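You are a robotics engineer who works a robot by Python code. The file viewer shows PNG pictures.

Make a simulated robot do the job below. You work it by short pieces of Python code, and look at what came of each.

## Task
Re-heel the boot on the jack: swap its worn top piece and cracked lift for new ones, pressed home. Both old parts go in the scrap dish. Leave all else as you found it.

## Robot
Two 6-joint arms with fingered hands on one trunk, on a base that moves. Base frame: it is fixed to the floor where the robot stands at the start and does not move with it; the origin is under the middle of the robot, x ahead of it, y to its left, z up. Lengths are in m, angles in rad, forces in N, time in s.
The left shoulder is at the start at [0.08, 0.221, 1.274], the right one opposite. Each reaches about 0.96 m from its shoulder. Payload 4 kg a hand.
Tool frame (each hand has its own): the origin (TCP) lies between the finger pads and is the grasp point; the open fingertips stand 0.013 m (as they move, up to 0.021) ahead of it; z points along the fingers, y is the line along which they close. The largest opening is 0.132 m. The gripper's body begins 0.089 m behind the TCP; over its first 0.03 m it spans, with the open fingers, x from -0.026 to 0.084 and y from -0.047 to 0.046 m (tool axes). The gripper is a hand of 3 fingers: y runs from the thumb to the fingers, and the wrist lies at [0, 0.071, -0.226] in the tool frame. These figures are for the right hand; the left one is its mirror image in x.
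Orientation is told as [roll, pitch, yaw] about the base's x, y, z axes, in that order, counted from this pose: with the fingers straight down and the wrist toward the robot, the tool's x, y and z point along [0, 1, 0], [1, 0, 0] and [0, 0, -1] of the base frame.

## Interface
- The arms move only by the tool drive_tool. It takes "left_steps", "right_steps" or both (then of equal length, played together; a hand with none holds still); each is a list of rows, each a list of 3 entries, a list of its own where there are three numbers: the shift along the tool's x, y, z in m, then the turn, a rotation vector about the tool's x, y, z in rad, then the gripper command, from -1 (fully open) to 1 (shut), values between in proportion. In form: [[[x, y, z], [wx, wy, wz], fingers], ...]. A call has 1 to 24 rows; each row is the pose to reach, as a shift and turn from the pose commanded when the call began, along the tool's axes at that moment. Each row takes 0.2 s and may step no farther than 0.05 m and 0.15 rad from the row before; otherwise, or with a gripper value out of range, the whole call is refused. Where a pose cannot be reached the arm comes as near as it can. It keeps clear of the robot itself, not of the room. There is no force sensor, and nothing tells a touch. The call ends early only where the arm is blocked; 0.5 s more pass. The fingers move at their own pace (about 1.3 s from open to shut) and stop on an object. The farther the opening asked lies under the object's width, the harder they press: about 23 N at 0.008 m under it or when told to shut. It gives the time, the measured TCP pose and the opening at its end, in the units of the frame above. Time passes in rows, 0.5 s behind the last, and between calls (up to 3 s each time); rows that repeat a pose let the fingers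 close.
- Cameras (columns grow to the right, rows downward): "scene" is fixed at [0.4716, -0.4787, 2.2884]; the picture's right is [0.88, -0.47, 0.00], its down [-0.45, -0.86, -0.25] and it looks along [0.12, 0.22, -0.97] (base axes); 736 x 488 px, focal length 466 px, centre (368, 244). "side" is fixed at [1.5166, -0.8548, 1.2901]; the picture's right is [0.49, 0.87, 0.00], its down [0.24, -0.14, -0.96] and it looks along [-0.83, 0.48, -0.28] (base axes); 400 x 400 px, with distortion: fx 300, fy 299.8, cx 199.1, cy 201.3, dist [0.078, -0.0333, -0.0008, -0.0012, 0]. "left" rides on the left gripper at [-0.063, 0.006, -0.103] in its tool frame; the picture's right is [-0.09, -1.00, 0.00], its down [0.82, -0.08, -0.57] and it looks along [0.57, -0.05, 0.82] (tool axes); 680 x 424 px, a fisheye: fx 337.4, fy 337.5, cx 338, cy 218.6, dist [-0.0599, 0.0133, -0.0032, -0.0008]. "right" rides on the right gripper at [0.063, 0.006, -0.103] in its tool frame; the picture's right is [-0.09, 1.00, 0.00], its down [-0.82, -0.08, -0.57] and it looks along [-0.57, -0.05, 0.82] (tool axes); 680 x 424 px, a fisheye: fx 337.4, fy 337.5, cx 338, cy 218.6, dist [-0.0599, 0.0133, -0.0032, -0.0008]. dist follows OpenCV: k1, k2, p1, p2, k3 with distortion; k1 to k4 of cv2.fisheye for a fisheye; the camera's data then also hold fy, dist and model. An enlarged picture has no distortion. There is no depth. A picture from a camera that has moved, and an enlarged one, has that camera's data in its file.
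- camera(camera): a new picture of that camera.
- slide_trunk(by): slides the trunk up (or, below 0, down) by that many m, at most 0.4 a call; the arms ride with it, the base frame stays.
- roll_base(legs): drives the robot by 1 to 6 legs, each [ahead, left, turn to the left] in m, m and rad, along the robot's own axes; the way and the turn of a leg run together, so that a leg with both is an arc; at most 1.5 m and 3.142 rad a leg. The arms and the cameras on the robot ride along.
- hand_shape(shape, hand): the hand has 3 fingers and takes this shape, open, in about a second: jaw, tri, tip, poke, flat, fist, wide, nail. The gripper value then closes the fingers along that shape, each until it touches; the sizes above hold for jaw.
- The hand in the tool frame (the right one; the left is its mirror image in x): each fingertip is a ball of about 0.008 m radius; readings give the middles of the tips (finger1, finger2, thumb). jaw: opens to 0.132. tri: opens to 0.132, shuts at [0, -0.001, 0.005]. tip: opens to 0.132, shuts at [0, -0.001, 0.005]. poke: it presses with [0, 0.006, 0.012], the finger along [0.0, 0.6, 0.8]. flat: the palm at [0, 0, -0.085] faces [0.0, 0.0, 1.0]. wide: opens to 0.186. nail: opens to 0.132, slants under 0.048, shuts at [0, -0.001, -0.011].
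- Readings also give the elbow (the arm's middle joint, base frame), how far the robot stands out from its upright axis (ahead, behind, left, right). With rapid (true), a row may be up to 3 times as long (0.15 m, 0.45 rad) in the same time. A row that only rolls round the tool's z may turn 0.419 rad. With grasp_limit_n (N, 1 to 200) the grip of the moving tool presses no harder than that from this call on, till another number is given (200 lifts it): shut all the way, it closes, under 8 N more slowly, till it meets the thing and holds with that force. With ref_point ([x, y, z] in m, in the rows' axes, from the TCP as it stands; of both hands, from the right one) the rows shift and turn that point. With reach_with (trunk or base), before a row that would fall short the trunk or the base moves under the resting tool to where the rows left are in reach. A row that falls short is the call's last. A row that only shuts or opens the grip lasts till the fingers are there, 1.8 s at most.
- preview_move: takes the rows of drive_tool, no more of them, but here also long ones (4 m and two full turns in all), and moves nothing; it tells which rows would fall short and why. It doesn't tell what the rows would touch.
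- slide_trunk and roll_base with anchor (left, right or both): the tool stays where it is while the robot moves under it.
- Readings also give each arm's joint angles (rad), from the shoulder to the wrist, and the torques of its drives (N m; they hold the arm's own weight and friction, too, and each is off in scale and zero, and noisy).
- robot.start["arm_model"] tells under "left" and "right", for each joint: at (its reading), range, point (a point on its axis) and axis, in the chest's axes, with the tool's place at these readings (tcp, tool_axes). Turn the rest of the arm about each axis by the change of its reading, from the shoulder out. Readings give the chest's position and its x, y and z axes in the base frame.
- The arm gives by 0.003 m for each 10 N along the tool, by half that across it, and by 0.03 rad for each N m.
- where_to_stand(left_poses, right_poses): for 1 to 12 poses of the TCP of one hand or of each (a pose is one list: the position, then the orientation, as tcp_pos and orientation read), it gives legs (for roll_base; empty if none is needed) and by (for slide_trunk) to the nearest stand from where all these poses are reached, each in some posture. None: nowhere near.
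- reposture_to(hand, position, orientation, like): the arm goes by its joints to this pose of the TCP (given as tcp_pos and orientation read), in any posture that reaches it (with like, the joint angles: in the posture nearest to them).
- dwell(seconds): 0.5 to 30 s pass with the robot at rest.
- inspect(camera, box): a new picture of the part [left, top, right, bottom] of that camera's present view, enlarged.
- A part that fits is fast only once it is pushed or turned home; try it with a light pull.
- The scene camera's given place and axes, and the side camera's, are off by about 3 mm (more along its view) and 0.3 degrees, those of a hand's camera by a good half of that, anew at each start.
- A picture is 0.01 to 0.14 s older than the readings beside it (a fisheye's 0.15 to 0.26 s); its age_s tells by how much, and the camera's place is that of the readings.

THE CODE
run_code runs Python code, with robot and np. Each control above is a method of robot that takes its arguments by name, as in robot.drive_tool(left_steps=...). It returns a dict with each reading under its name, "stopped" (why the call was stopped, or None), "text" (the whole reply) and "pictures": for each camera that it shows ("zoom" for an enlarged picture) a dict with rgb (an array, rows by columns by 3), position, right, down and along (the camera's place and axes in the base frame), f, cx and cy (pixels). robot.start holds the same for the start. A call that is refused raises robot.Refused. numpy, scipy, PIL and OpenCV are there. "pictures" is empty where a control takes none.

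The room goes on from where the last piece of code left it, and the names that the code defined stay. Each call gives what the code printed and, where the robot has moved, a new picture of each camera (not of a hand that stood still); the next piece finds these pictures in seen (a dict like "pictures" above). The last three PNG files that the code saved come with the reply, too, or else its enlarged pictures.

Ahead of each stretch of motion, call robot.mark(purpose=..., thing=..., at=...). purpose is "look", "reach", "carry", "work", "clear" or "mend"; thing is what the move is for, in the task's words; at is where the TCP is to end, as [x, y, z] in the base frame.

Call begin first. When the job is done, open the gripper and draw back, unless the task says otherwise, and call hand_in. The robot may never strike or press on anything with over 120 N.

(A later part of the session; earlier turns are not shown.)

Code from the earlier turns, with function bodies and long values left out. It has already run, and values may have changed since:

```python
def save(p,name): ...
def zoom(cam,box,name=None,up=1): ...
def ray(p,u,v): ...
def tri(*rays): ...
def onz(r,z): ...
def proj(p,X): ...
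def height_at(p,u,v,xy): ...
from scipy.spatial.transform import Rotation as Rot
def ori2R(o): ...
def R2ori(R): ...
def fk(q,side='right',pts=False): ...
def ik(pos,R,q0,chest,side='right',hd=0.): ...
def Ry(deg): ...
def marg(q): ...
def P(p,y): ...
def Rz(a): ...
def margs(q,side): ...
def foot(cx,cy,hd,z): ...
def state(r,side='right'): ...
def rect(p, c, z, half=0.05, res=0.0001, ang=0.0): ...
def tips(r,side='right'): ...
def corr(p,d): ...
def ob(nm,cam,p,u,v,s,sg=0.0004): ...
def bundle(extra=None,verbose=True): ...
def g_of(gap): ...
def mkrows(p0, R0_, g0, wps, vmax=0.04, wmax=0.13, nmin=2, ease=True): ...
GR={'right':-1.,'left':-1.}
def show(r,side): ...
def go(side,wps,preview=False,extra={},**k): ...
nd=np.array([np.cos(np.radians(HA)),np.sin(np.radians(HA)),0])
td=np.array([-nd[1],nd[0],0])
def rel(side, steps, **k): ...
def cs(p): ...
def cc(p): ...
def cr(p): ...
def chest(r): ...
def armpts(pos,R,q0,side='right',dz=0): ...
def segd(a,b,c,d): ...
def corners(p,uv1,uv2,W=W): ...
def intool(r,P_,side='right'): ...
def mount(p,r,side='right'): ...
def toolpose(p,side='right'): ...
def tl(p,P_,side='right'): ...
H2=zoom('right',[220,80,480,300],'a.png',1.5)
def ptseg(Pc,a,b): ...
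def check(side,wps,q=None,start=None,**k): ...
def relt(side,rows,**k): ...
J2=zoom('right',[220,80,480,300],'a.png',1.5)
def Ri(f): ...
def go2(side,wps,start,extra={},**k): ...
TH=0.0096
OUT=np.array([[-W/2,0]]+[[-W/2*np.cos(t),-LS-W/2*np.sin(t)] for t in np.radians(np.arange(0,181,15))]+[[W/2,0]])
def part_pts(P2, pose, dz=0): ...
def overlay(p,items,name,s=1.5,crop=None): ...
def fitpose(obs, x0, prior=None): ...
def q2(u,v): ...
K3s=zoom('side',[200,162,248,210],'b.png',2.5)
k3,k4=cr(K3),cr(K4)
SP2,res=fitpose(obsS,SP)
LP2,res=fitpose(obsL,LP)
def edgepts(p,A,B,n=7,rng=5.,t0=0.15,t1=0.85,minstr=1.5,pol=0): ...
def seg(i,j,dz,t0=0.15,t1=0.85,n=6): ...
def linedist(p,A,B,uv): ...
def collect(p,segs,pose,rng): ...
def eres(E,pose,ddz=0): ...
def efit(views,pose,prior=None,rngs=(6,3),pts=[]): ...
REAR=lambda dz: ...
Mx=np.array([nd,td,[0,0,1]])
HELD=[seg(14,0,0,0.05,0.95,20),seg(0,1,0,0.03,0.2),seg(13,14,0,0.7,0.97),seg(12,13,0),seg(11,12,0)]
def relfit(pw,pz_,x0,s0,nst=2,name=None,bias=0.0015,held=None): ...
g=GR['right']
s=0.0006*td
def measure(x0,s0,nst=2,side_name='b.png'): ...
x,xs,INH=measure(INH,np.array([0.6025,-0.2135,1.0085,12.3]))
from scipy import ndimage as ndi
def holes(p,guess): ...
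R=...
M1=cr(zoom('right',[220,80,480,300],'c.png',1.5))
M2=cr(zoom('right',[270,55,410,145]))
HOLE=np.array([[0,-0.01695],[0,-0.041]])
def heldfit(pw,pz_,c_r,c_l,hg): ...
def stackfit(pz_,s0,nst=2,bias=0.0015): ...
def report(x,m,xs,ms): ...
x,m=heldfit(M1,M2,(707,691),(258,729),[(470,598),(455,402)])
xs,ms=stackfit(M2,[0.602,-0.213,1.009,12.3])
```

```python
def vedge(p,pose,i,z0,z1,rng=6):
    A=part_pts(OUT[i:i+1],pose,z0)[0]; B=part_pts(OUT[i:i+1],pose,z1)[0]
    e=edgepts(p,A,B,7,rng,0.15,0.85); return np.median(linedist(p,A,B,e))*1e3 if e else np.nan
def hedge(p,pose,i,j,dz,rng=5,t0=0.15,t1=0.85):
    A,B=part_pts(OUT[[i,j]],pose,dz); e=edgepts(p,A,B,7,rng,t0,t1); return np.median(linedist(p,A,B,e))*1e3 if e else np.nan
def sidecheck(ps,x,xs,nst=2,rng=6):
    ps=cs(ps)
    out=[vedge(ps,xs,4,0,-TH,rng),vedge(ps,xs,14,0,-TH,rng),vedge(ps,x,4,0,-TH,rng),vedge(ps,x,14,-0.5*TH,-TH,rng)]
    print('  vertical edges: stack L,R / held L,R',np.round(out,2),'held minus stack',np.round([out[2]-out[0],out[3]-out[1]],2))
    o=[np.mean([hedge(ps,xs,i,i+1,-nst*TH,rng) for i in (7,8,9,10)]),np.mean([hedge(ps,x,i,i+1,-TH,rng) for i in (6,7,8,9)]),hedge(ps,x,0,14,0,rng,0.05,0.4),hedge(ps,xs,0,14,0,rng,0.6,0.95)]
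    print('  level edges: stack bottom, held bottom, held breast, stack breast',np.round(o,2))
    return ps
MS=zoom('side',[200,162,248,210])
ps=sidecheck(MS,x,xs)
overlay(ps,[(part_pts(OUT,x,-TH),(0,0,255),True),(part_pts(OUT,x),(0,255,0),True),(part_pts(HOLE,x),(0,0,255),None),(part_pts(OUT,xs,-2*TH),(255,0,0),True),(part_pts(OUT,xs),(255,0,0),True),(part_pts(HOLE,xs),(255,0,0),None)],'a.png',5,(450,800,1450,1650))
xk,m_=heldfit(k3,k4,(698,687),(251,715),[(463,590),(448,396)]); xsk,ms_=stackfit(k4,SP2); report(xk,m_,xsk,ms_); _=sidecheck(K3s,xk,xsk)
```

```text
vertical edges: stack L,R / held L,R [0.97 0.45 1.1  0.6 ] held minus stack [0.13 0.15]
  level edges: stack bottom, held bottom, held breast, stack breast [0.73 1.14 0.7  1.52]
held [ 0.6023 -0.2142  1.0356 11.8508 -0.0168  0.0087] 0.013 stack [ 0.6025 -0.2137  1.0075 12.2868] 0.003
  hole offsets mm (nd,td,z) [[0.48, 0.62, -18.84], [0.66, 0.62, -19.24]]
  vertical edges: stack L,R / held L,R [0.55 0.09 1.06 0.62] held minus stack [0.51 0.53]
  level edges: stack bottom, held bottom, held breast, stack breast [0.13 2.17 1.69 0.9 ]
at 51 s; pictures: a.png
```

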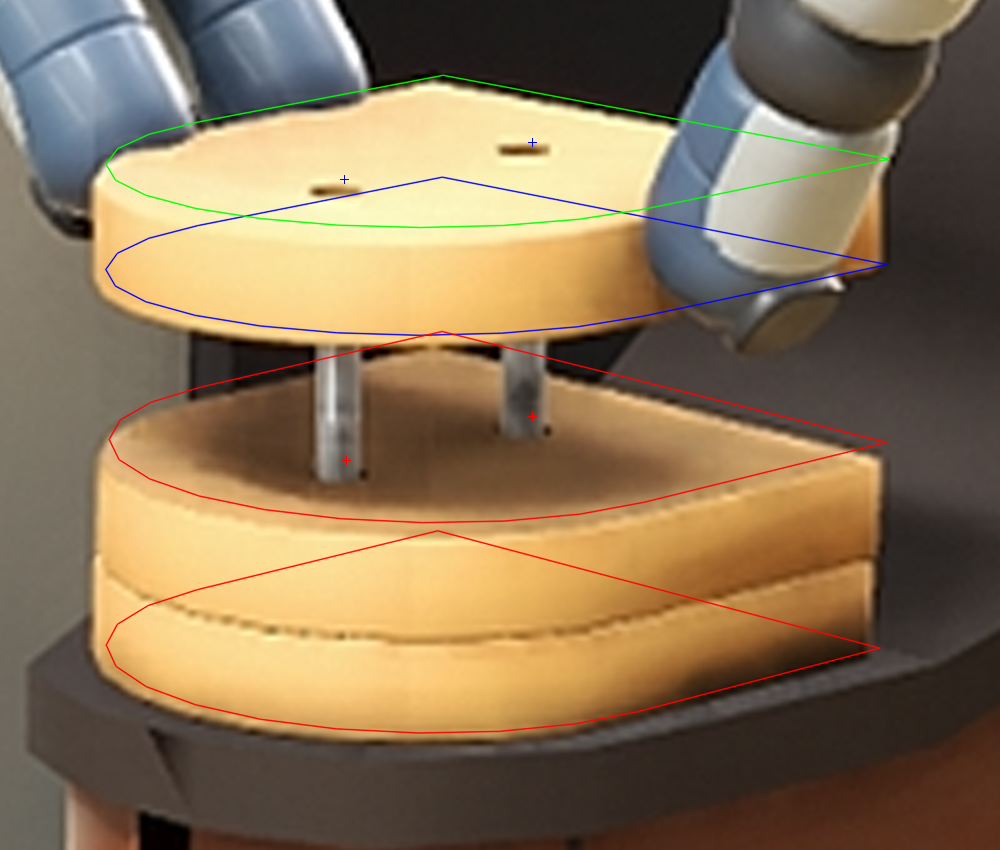

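```python
robot.mark(purpose='mend',thing='new lift',at=[0.6075,-0.2367,1.0355])
g=GR['right']; s=-0.0004*nd+0.0014*td
r=rel('right',[(s,g),(s,g)])
```

```text
right stopped: None | tcp [ 0.6078 -0.2376  1.0356] ori [   0.     -0.74 -166.5 ] gap 0.0525 
  tips [[0.0121, 0.0341, 0.0045], [-0.012, 0.0343, 0.0047], [-0.0004, -0.0317, 0.0019]] 
  q [0.623, -0.119, 0.0, 2.354, -2.683, 1.689, -0.581] tau [-0.53, 5.61, 0.33, 4.27, 0.04, -0.47, -0.19] chest [0.1968, 0.1044, 1.4583]
at 52 s; pictures: scene, side
```

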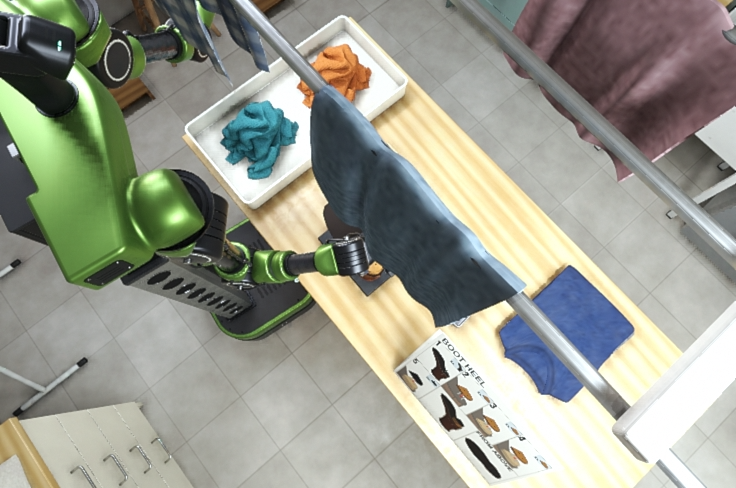

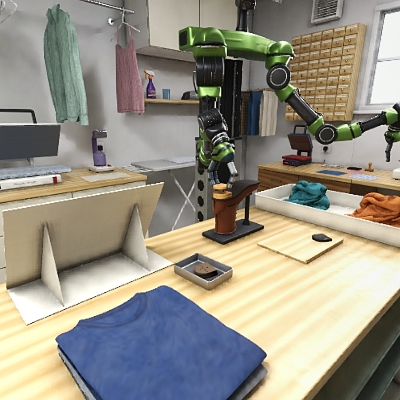

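```python
def meas(c_r=(707,691),c_l=(258,729),hg=[(470,598),(455,402)],s0=[0.602,-0.213,1.009,12.3]):
    global M1,M2,MS
    M1=cr(zoom('right',[220,80,480,300],'a.png',1.5)); M2=cr(zoom('right',[270,55,410,145])); MS=zoom('side',[200,162,248,210],'b.png',2.5)
    x,m=heldfit(M1,M2,c_r,c_l,hg); xs,ms=stackfit(M2,s0); report(x,m,xs,ms); sidecheck(MS,x,xs); return x,xs
x,xs=meas()
```

```text
held [ 0.6019 -0.2134  1.0332 12.0225 -0.0134 -0.0315] 0.013 stack [ 0.6019 -0.2125  1.0069 12.2948] 0.002
  hole offsets mm (nd,td,z) [[0.04, 0.98, -16.86], [0.16, 0.98, -17.18]]
  vertical edges: stack L,R / held L,R [1.33 0.8  1.21 0.66] held minus stack [-0.13 -0.14]
  level edges: stack bottom, held bottom, held breast, stack breast [-0.05  1.08  0.62  0.8 ]
at 52 s; pictures: a.png, b.png
```

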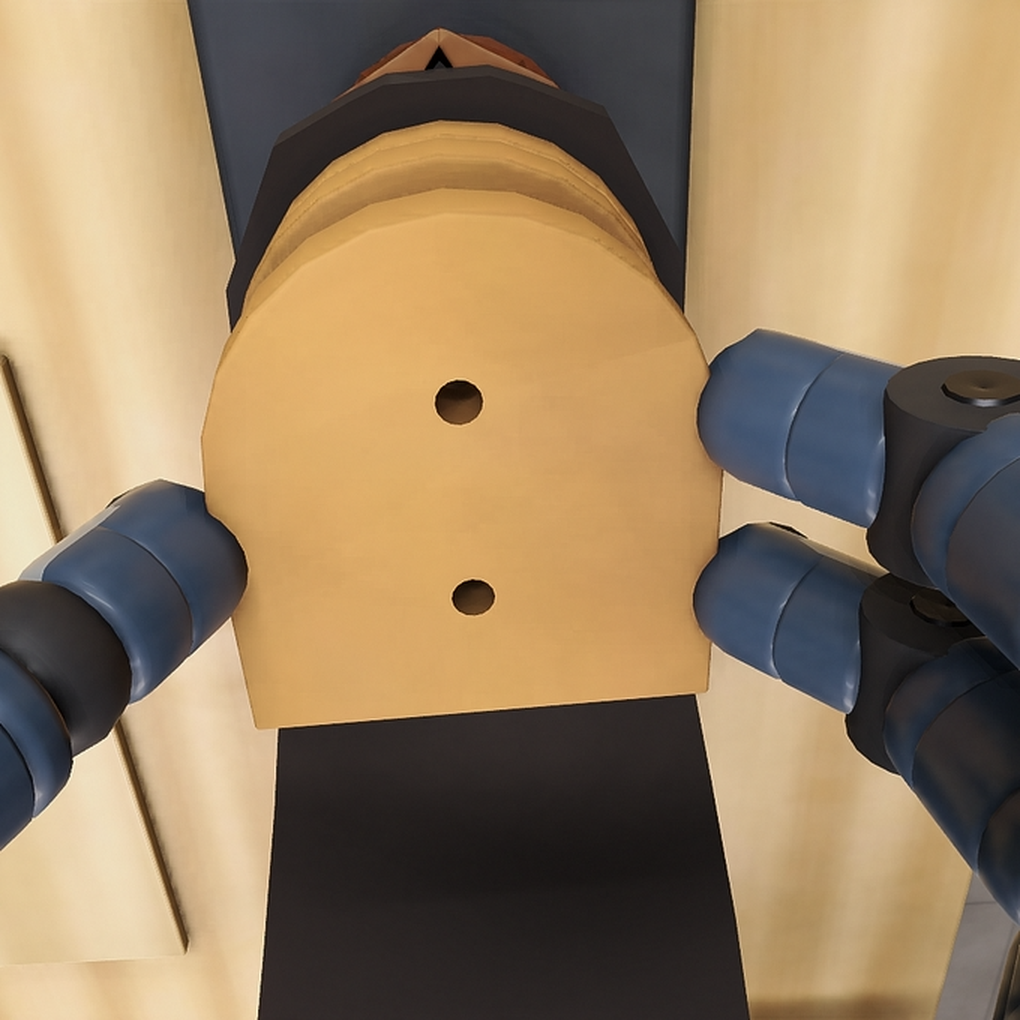

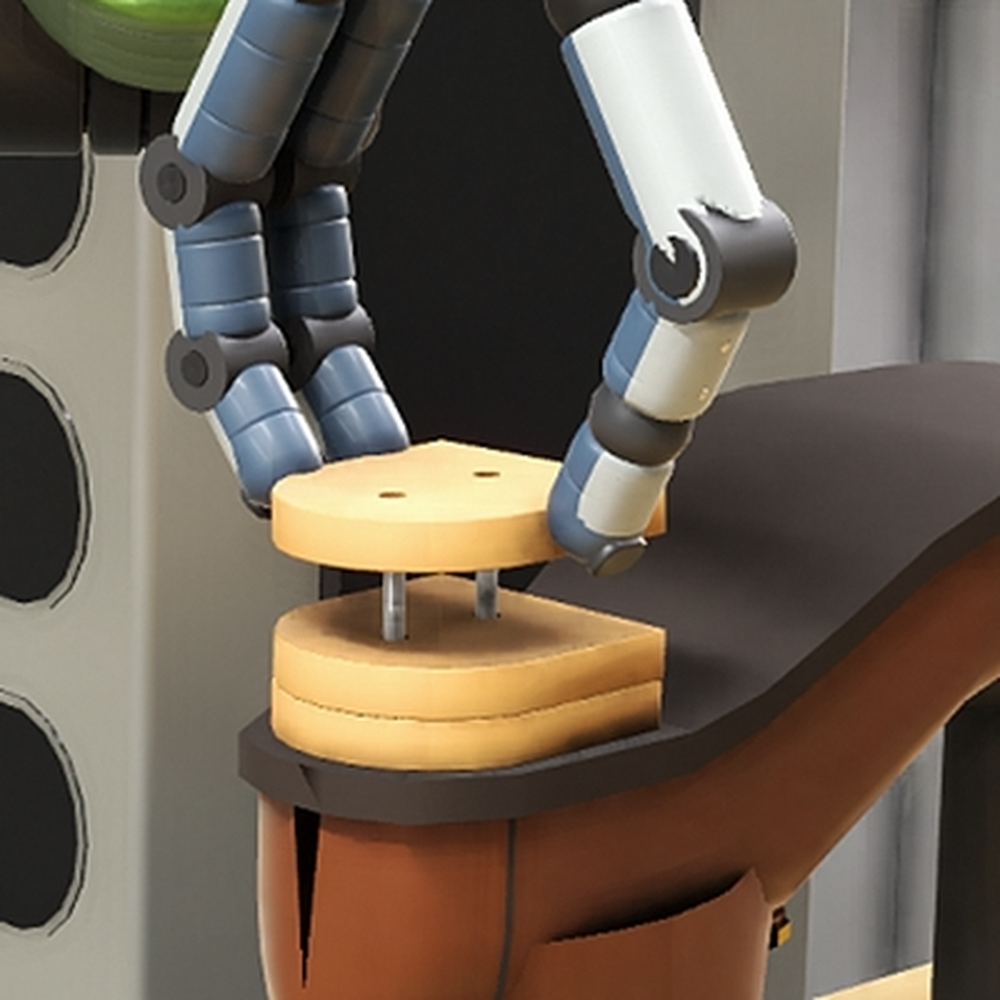

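```python
g=GR['right']; s=0.001*td+0.0001*nd
r=rel('right',[(s+[0,0,-0.0005],g),(s+[0,0,-0.001],g),(s+[0,0,-0.001],g)])
x,xs=meas()
```

```text
right stopped: None | tcp [ 0.6075 -0.2374  1.0353] ori [   0.     -0.74 -166.5 ] gap 0.0525 
  tips [[0.0121, 0.0341, 0.0045], [-0.012, 0.0343, 0.0047], [-0.0004, -0.0317, 0.0019]] 
  q [0.621, -0.12, 0.0, 2.353, -2.683, 1.686, -0.581] tau [0.07, 6.37, -0.35, 3.59, 0.05, -0.37, -0.14] chest [0.1966, 0.1045, 1.4583]
held [ 0.6021 -0.2131  1.0326 12.045  -0.0151 -0.0334] 0.012 stack [ 0.6029 -0.2133  1.0077 12.3007] 0.002
  hole offsets mm (nd,td,z) [[0.56, -0.2, -15.56], [0.67, -0.2, -15.92]]
  vertical edges: stack L,R / held L,R [1.18 0.73 0.99 0.68] held minus stack [-0.19 -0.05]
  level edges: stack bottom, held bottom, held breast, stack breast [0.33 1.35 0.82 1.2 ]
at 52 s; pictures: scene, side, a.png, b.png
```

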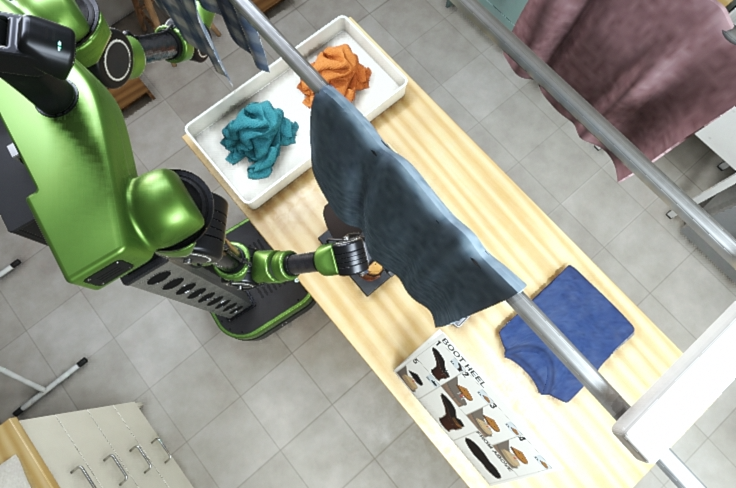

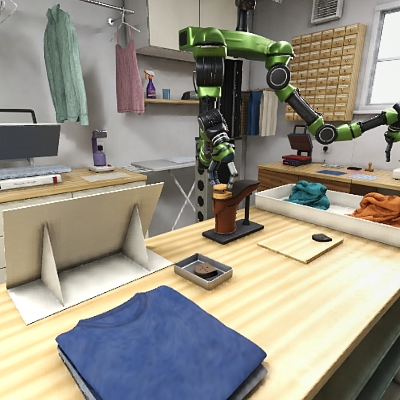

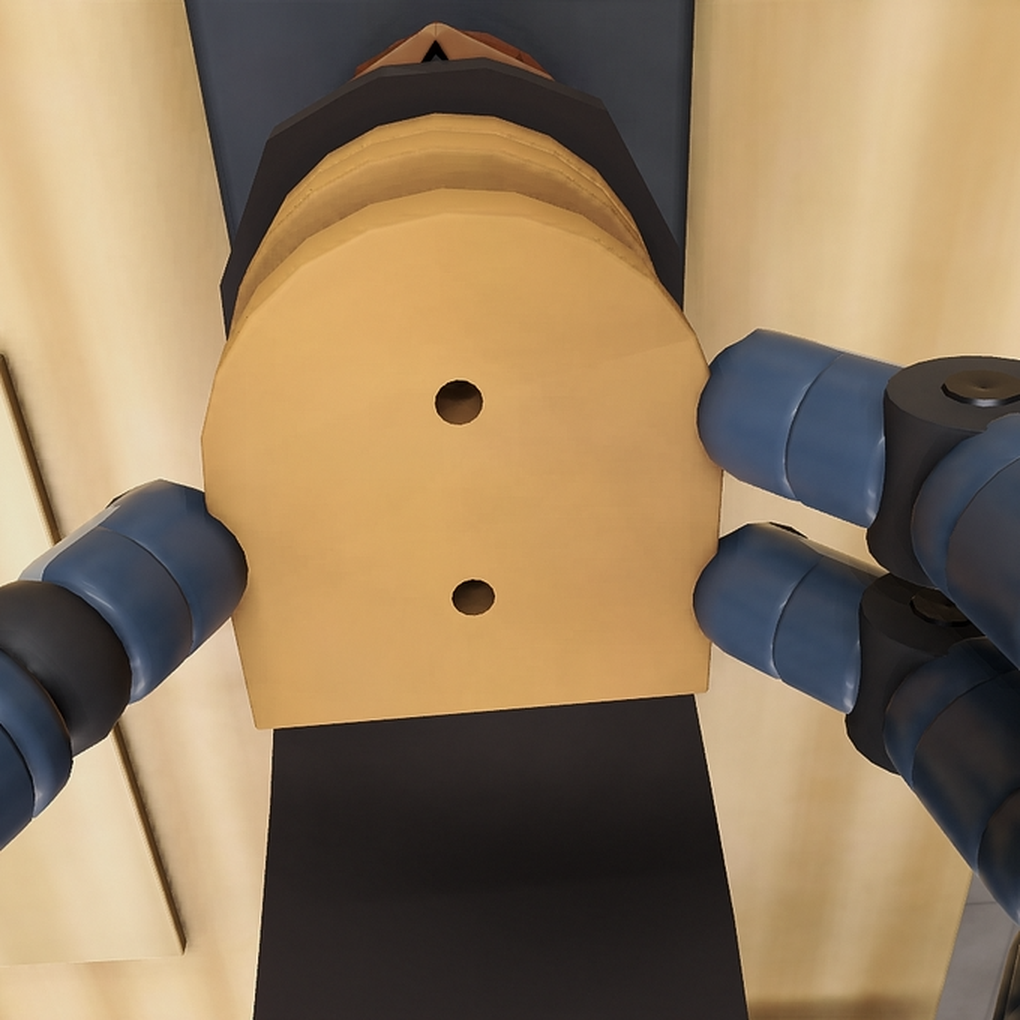

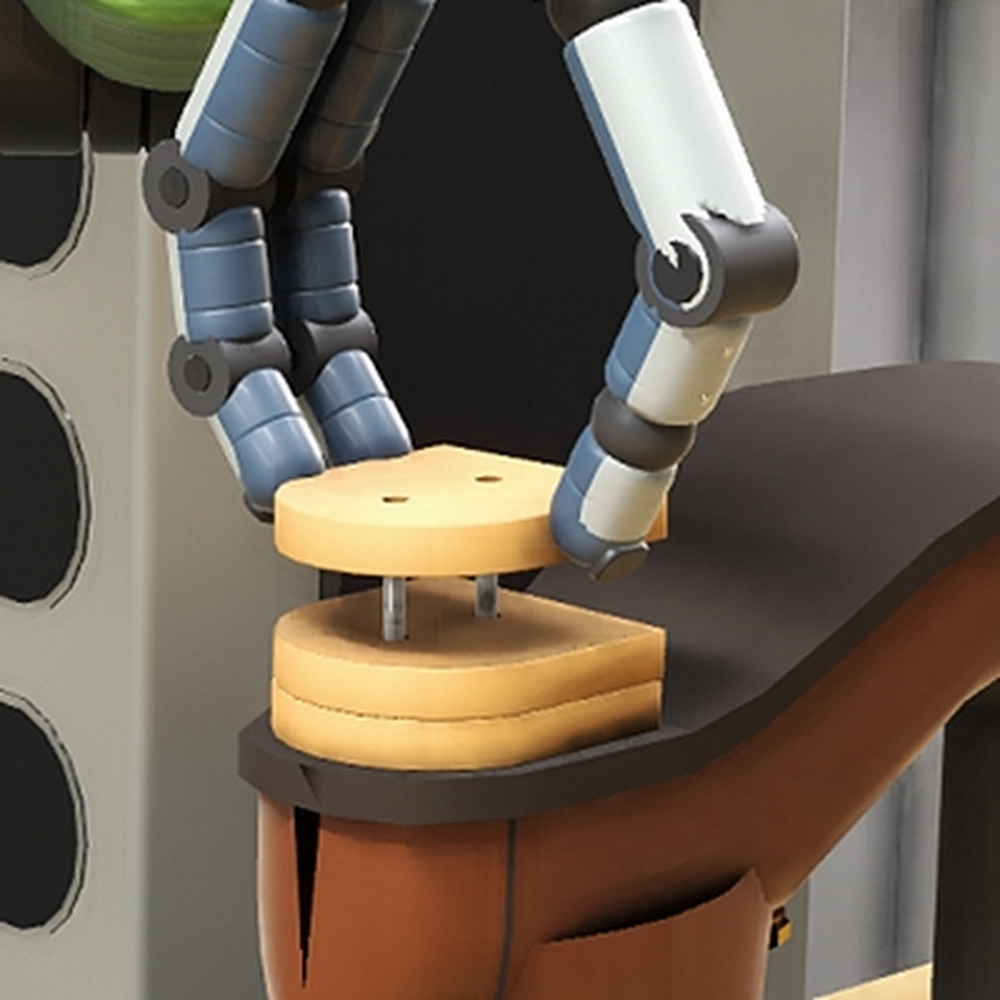

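```python
robot.mark(purpose='work',thing='new lift',at=[0.608,-0.2375,1.030])
g=GR['right']; s=0.0007*nd
r=rel('right',[(s+[0,0,-z],g) for z in (0.0003,0.001,0.002,0.0035,0.005,0.005)])
x,xs=meas()
```

```text
right stopped: None | tcp [ 0.6092 -0.2372  1.0298] ori [   0.     -0.74 -166.5 ] gap 0.0525 
  tips [[0.0121, 0.0341, 0.0045], [-0.012, 0.0343, 0.0047], [-0.0004, -0.0317, 0.0019]] 
  q [0.618, -0.127, 0.0, 2.342, -2.686, 1.669, -0.588] tau [-0.15, 5.45, 0.04, 4.07, 0.19, -0.6, -0.16] chest [0.1964, 0.1043, 1.4584]
held [ 0.6021 -0.2128  1.027  11.9186 -0.0184 -0.0322] 0.013 stack [ 0.6019 -0.2133  1.0072 12.283 ] 0.004
  hole offsets mm (nd,td,z) [[-0.48, -0.31, -10.48], [-0.32, -0.31, -10.92]]
  vertical edges: stack L,R / held L,R [0.64 0.12 0.78 0.19] held minus stack [0.14 0.06]
  level edges: stack bottom, held bottom, held breast, stack breast [0.05 1.3  0.74 0.81]
at 54 s; pictures: scene, right, side, a.png, b.png
```

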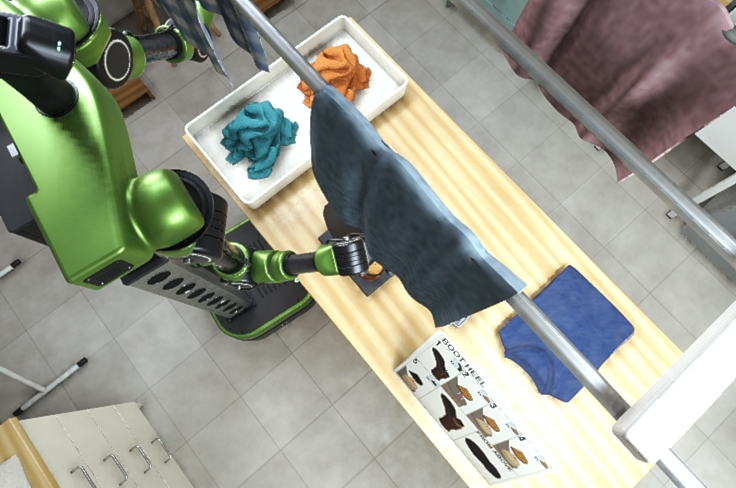

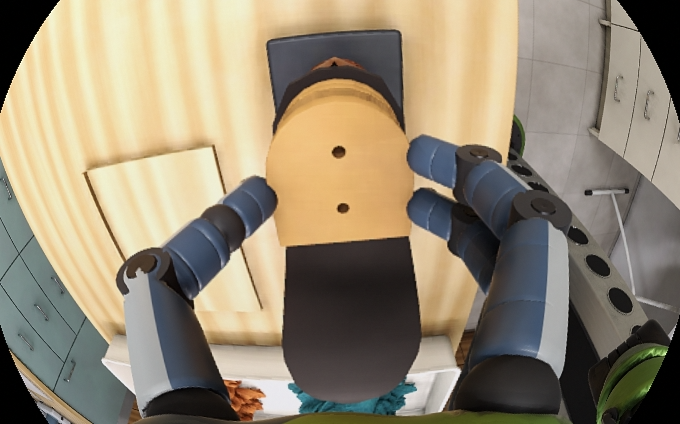

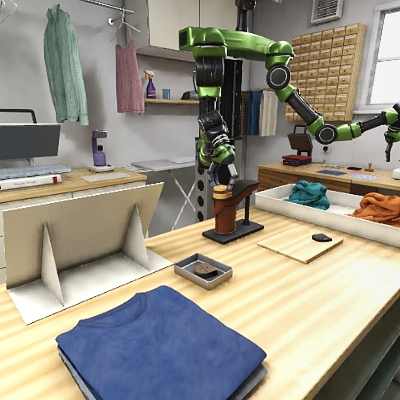

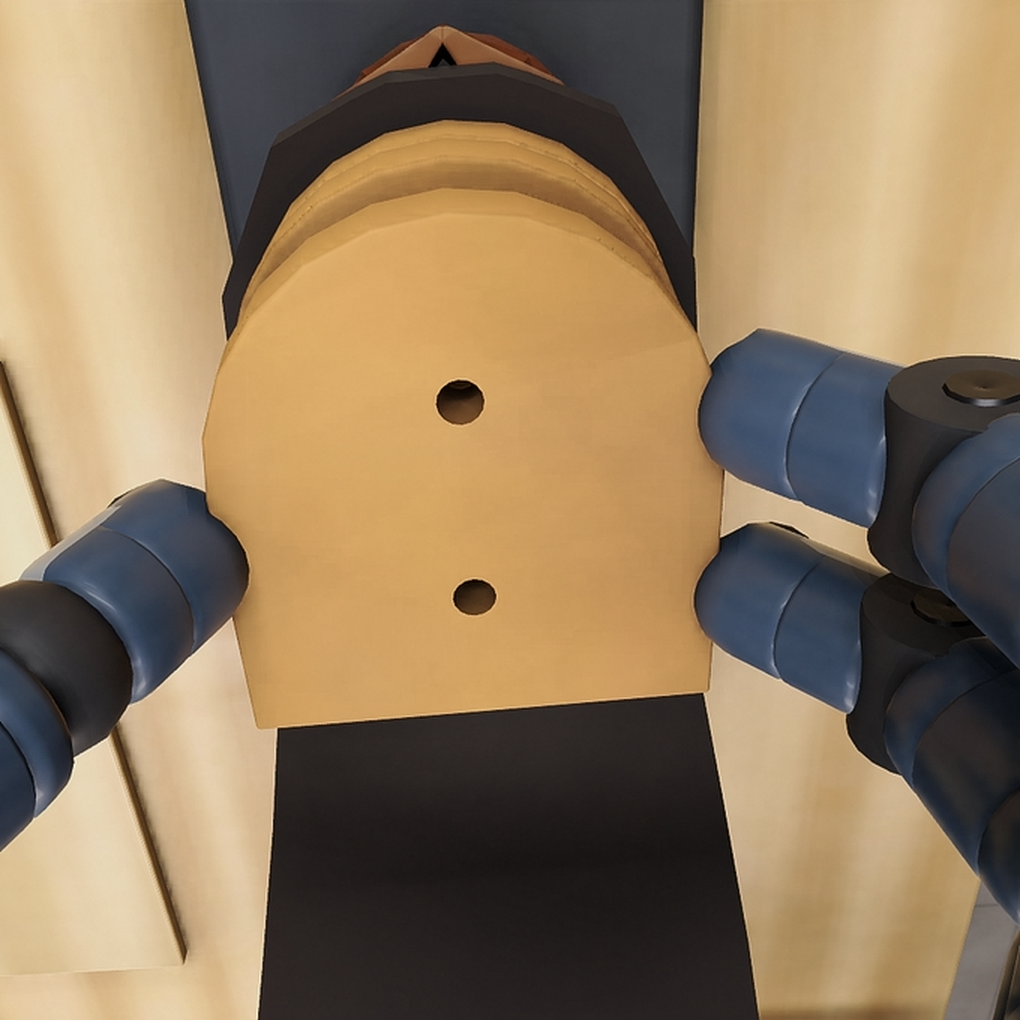

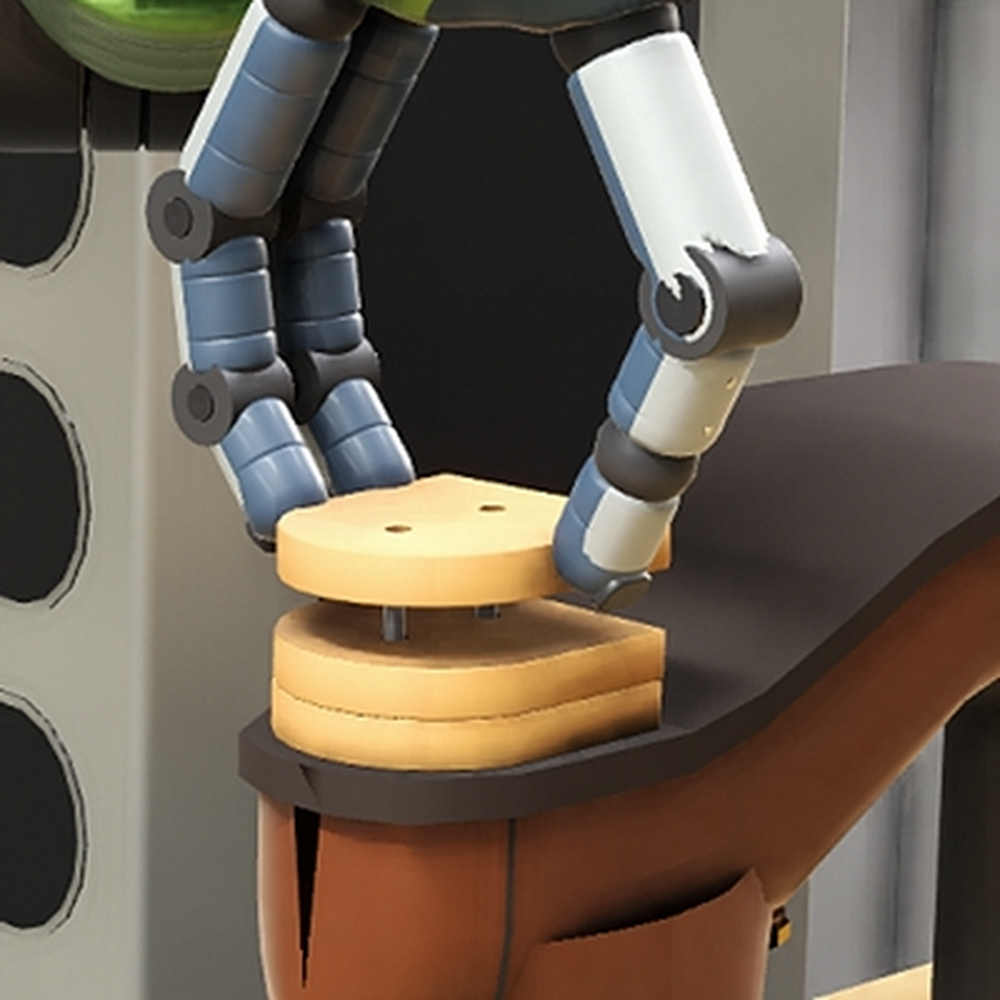

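```python
g=GR['right']; s=-0.0004*nd-0.0002*td; rv=0.018*td
r=rel('right',[(s*f+[0,0,-z],g,rv*f) for z,f in ((0.003,0.5),(0.006,1),(0.009,1),(0.0115,1),(0.014,1),(0.016,1),(0.016,1))])
N1=zoom('right',[220,80,480,300],'a.png',1.5); N1s=zoom('side',[200,162,248,210],'b.png',2.5)
```

```text
right stopped: None | tcp [ 0.6098 -0.237   1.0184] ori [   0.06   -1.89 -166.56] gap 0.0523 
  tips [[0.0121, 0.0337, 0.0038], [-0.012, 0.0343, 0.0047], [-0.0004, -0.0317, 0.0019]] 
  q [0.607, -0.133, 0.0, 2.311, -2.705, 1.649, -0.597] tau [-0.57, 3.0, 0.1, 0.49, -0.11, -0.04, -0.15] chest [0.1947, 0.1058, 1.4589]
at 55 s; pictures: scene, right, side, a.png, b.png
```

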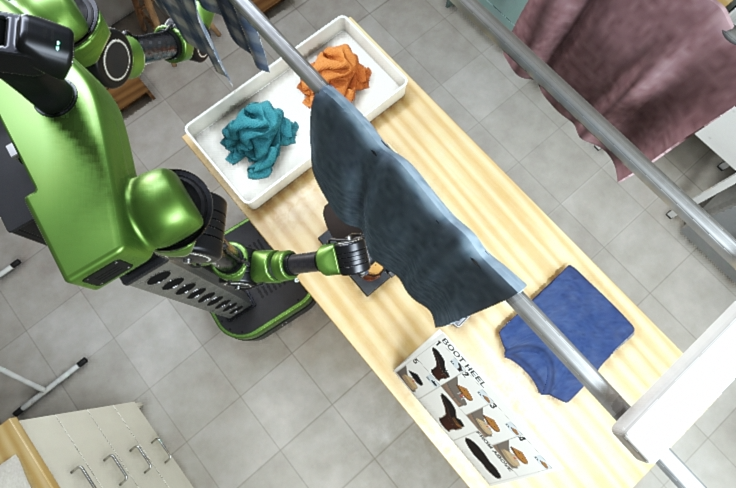

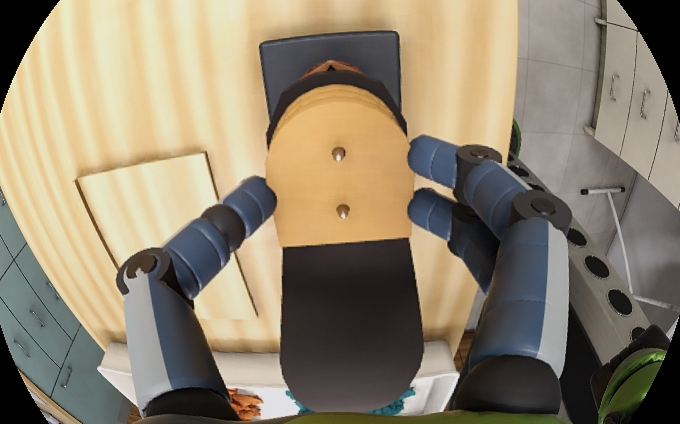

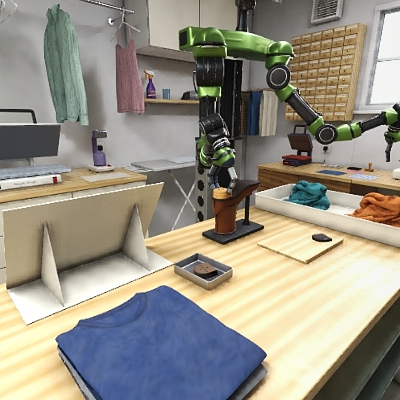

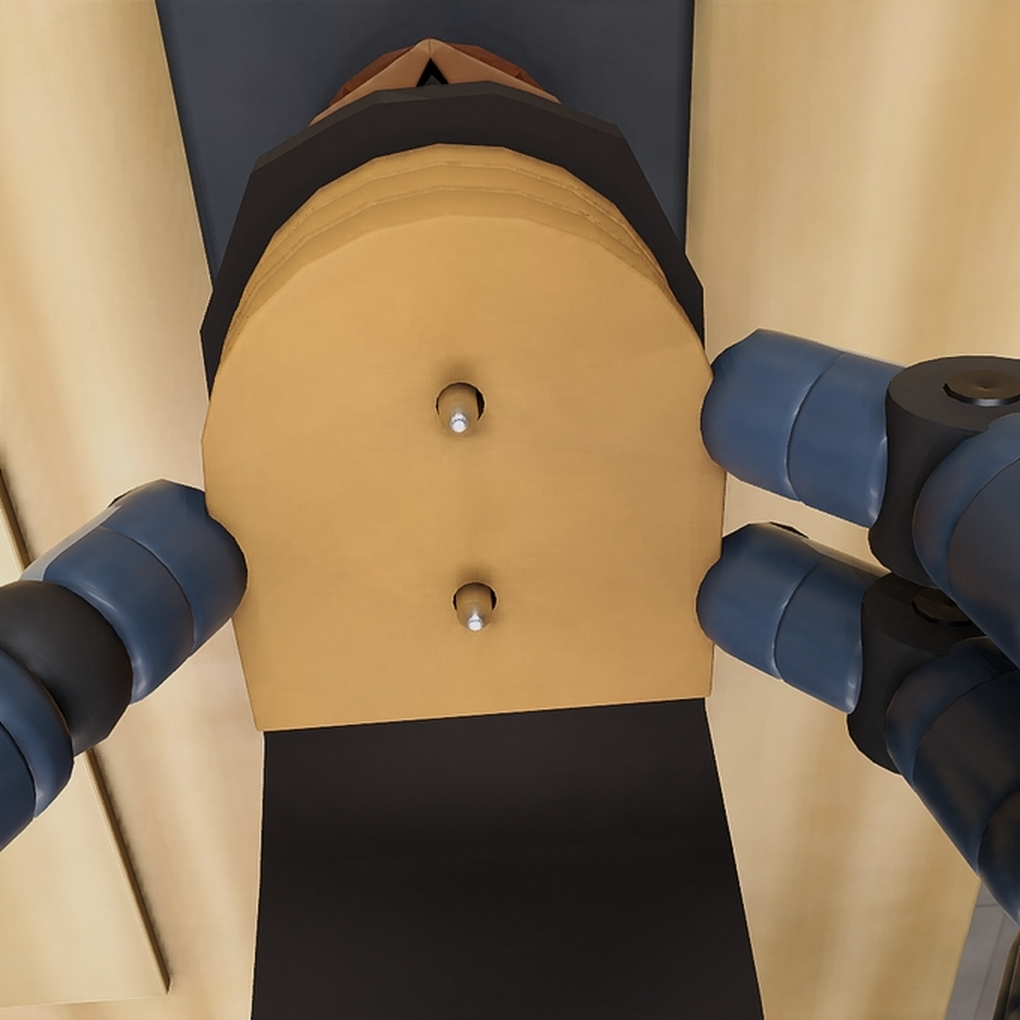

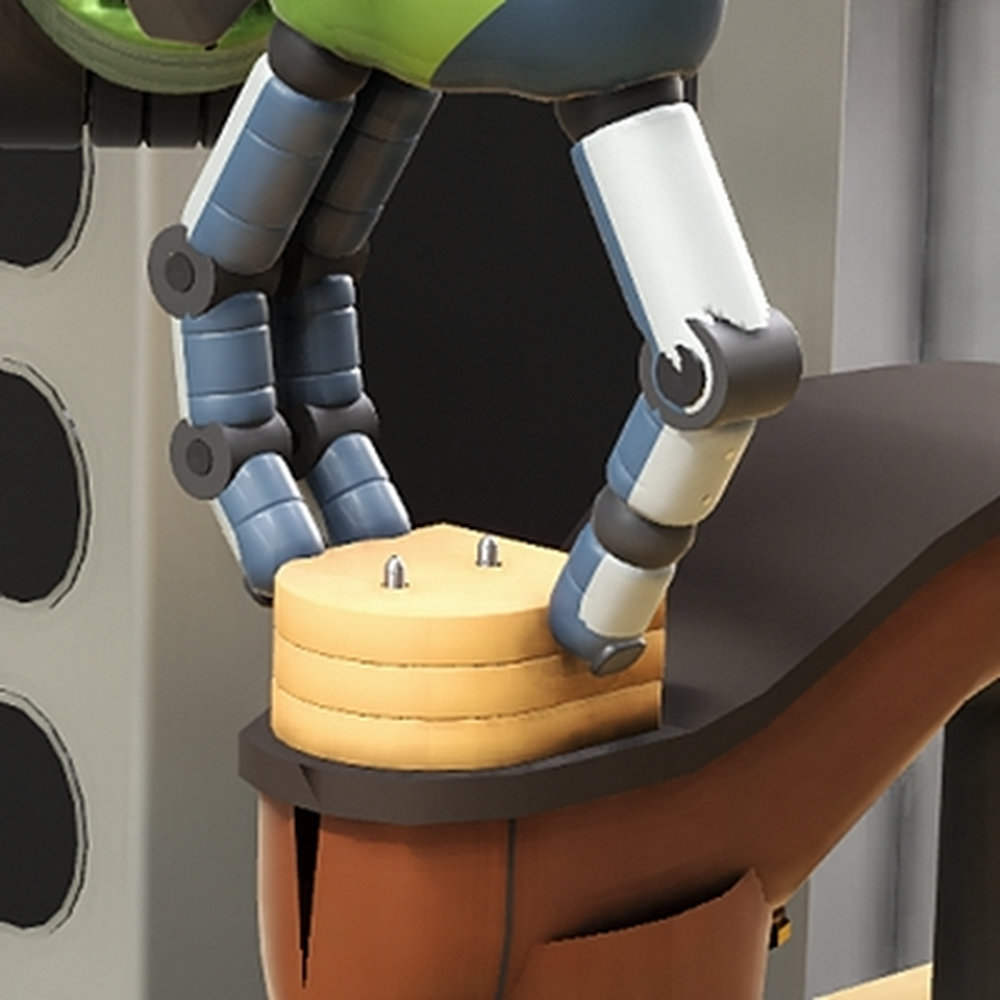

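```python
robot.mark(purpose='work',thing='new lift',at=[0.609,-0.237,1.017])
g=GR['right']; s=-0.0008*nd+0.0011*td
r=rel('right',[(s*0.5+[0,0,-0.003],g),(s+[0,0,-0.006],g),(s+[0,0,-0.006],g)])
N2s=zoom('side',[200,162,248,210],'b.png',2.5)
qn=r['right_joint angles']
for pos,yaw in [([0.40,-0.40,1.08],170),([0.40,-0.44,1.08],160),([0.42,-0.42,1.07],165),([0.38,-0.46,1.06],150)]:
    q,e,Pn=armpts(pos,Ry(yaw),qn); print(pos,yaw,q.round(2),round(e,4),Pn[[3,4,5]].round(2).tolist())
ql=r['left_joint angles']
TM=np.array([0.8248,0.1018,0.838]); TA=-13.8; tdT=np.array([-np.sin(np.radians(TA)),np.cos(np.radians(TA)),0]); TG=TM-0.026*tdT
for pos,yaw in [([0.76,0.55,1.08],-55),([0.81,0.30,1.07],-115),([0.82,0.13,1.02],-170),(TG+[0,0,0.07],-193.8),(TG+[0,0,0.005],-193.8),([0.76,-0.05,1.03],-185),([0.67,-0.19,1.065],-172),([0.608,-0.24,1.045],-167.7),([0.608,-0.24,1.02],-167.7)]:
    ql,e,Pn=armpts(pos,Ry(yaw),ql,'left'); print('L',np.round(pos,3),yaw,ql.round(2),round(e,4),Pn[[3,4,5]].round(2).tolist())
```

```text
right stopped: None | tcp [ 0.608  -0.2355  1.0182] ori [   0.46   -1.6  -166.56] gap 0.0523 
  tips [[0.0121, 0.0337, 0.0038], [-0.012, 0.0343, 0.0047], [-0.0004, -0.0317, 0.0019]] 
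  q [0.607, -0.136, 0.0, 2.309, -2.707, 1.639, -0.602] tau [-0.94, -3.62, 0.28, -3.99, -0.1, 1.15, 0.13] chest [0.1944, 0.105, 1.4589]
[0.4, -0.4, 1.08] 170 [ 1.52 -0.05  0.    2.44 -2.41  2.01 -0.8 ] 0.0 [[0.29, -0.13, 1.08], [0.31, -0.23, 1.14], [0.33, -0.39, 1.31]]
[0.4, -0.44, 1.08] 160 [ 1.52  0.02  0.    2.36 -2.49  1.92 -0.71] 0.0 [[0.3, -0.15, 1.08], [0.31, -0.26, 1.14], [0.33, -0.42, 1.31]]
[0.42, -0.42, 1.07] 165 [ 1.46 -0.03  0.    2.37 -2.49  1.91 -0.74] 0.0 [[0.3, -0.14, 1.08], [0.32, -0.24, 1.13], [0.35, -0.4, 1.3]]
[0.38, -0.46, 1.06] 150 [ 1.57  0.    0.    2.31 -2.57  1.81 -0.68] 0.0 [[0.29, -0.15, 1.08], [0.3, -0.25, 1.13], [0.32, -0.42, 1.29]]
L [0.76 0.55 1.08] -55 [ 0.21  0.62  0.    1.38 -0.78 -2.01 -1.65] 0.0403 [[0.49, 0.4, 1.18], [0.6, 0.44, 1.19], [0.8, 0.5, 1.28]]
L [0.81 0.3  1.07] -115 [-0.27  0.53  0.    1.56 -0.69 -1.82 -2.1 ] 0.0 [[0.47, 0.29, 1.16], [0.58, 0.27, 1.18], [0.78, 0.24, 1.3]]
L [0.82 0.13 1.02] -170 [-0.49  0.5   0.    1.47 -0.36 -1.37 -2.6 ] 0.0 [[0.45, 0.25, 1.15], [0.55, 0.2, 1.16], [0.75, 0.12, 1.25]]
L [0.819 0.077 0.908] -193.8 [-0.54  0.49  0.    1.16 -0.16 -0.96 -2.89] 0.0 [[0.44, 0.24, 1.15], [0.54, 0.19, 1.12], [0.75, 0.09, 1.13]]
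L [0.819 0.077 0.843] -193.8 [-0.54  0.52  0.    0.91 -0.19 -0.75 -2.84] 0.0 [[0.45, 0.24, 1.15], [0.54, 0.19, 1.1], [0.75, 0.09, 1.07]]
L [ 0.76 -0.05  1.03] -185 [-0.8   0.6   0.    1.33 -0.39 -1.35 -2.55] 0.0 [[0.44, 0.17, 1.17], [0.52, 0.1, 1.17], [0.69, -0.04, 1.26]]
L [ 0.67  -0.19   1.065] -172 [-1.08  0.81  0.    1.06 -0.62 -1.53 -2.09] 0.0 [[0.41, 0.08, 1.23], [0.48, -0.01, 1.22], [0.6, -0.2, 1.29]]
L [ 0.608 -0.24   1.045] -167.7 [-1.2   0.86  0.    0.89 -0.67 -1.56 -1.87] 0.0 [[0.39, 0.05, 1.24], [0.44, -0.05, 1.23], [0.54, -0.26, 1.27]]
L [ 0.608 -0.24   1.02 ] -167.7 [-1.2   0.86  0.    0.83 -0.67 -1.51 -1.83] 0.0 [[0.39, 0.05, 1.24], [0.44, -0.05, 1.22], [0.54, -0.26, 1.25]]
at 56 s; pictures: scene, side, b.png
```

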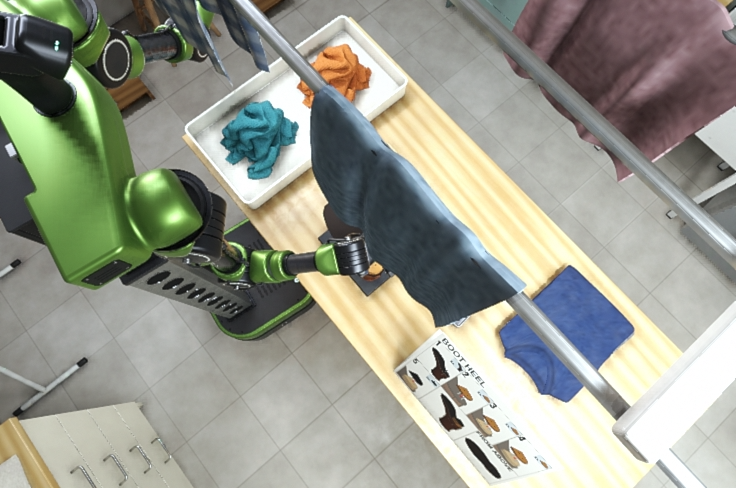

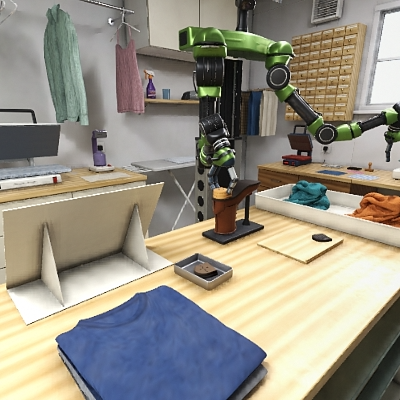

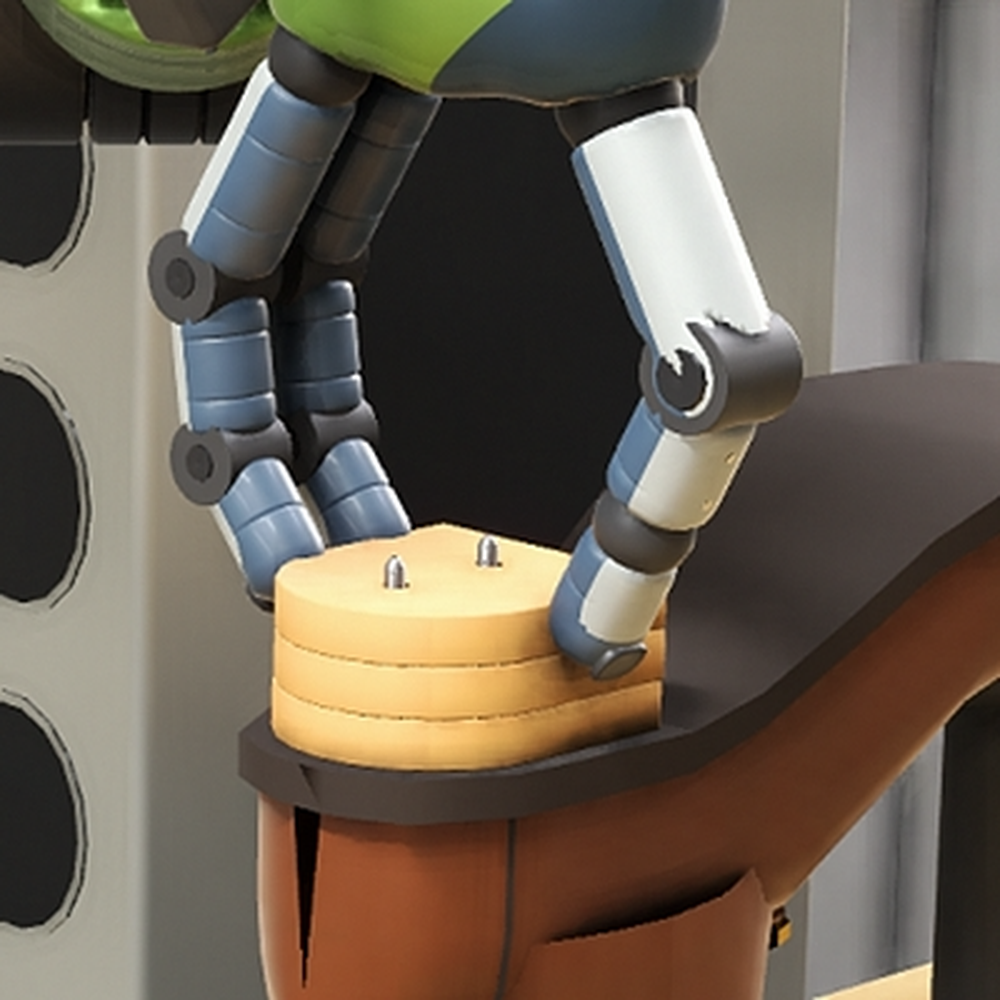

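```python
robot.mark(purpose='clear',thing='new lift',at=[0.42,-0.42,1.07])
g=GR['right']; s=0.0008*nd-0.0011*td
r=rel('right',[(s*0.5+[0,0,0.005],g),(s+[0,0,0.0095],g),(s+[0,0,0.0095],g_of(0.078))])
ch,hd=chest(r); C=Rz(hd)
def fkw(q,side):
    p,R,Pn=fk(q,side,pts=True); return C@p+ch,C@R,Pn@C.T+ch
ql0=np.array(r['left_joint angles']); ql0[5]=-2.0
ql1,e,_=armpts([0.82,0.14,1.02],Ry(-168),[-0.49,0.5,0,1.47,-0.36,-1.37,-2.6],'left')
pL,RLs=state(r,'left'); p00,R00,_=fkw(np.array(r['left_joint angles']),'left'); print(pL-p00)
N=20; w=np.ones(N); w[:2]=[0.35,0.75]; w[-1]=0.6; ss=np.cumsum(w)/w.sum()*0.74
rowsL=[]
for i,s_ in enumerate(ss):
    p,R,Pn=fkw(ql0+(ql1-ql0)*s_,'left')
    rowsL.append([(R00.T@(p-p00)).tolist(),Rot.from_matrix(R00.T@R).as_rotvec().tolist(),float(-1+(g_of(0.074)+1)*(i+1)/N)])
    if i%3==1: print(p.round(3),np.degrees(R2ori(R)).round(0))
pR,RR=state(r)
gR=GR['right']
rowsR=mkrows(pR,RR,gR,[(pR+[0,0,0.035],RR,gR,0.02),([0.55,-0.30,1.075],Ry(186),gR,0.03),([0.42,-0.41,1.07],Ry(166),gR,0.03)],nmin=16)
rowsR+= [rowsR[-1]]*(N-len(rowsR)); print(len(rowsR))
print(robot.preview_move(left_steps=rowsL,right_steps=rowsR)['text'])
for rows in (rowsL,rowsR):
    A=np.array([[0]*6]+[a+b for a,b,c in rows]); print(np.linalg.norm(np.diff(A[:,:3],axis=0),axis=1).max(),np.linalg.norm(np.diff(A[:,3:],axis=0),axis=1).max())
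N3=zoom('right',[220,80,480,300],'a.png',1.5); N3s=zoom('side',[200,162,248,210],'b.png',2.5)
```

```text
right stopped: None | tcp [ 0.6082 -0.2376  1.0166] ori [  -0.11   -1.95 -166.67] gap 0.077 
  tips [[0.0115, 0.0467, 0.0051], [-0.0119, 0.0464, 0.0061], [0.0003, -0.0479, 0.0033]] 
  q [0.613, -0.136, 0.0, 2.309, -2.7, 1.646, -0.602] tau [-0.3, 6.46, -0.58, 4.38, 0.18, -0.39, -0.24] chest [0.1965, 0.1043, 1.4591]
[ 0.0003  0.0015 -0.0046]
[0.692 0.81  1.071] [ 22. -20.  -7.]
[0.761 0.729 1.063] [ 20. -18. -27.]
[0.812 0.64  1.055] [ 18. -17. -48.]
[0.844 0.548 1.048] [ 17. -15. -68.]
[0.861 0.457 1.04 ] [ 15. -12. -88.]
[0.864 0.371 1.034] [  12.   -9. -108.]
[0.858 0.3   1.029] [  10.   -7. -126.]
20
every row is in reach
left fingertips at the last pose, as now bent (base frame): [[0.805, 0.247, 1.027], [0.825, 0.233, 1.031], [0.901, 0.361, 1.012]]
right fingertips at the last pose, as now bent (base frame): [[0.371, -0.409, 1.063], [0.376, -0.386, 1.062], [0.466, -0.421, 1.064]]
0.03598888073711633 0.12345910072601615
0.02647724083228448 0.04856948397859304
at 58 s; pictures: scene, right, side, a.png, b.png
```

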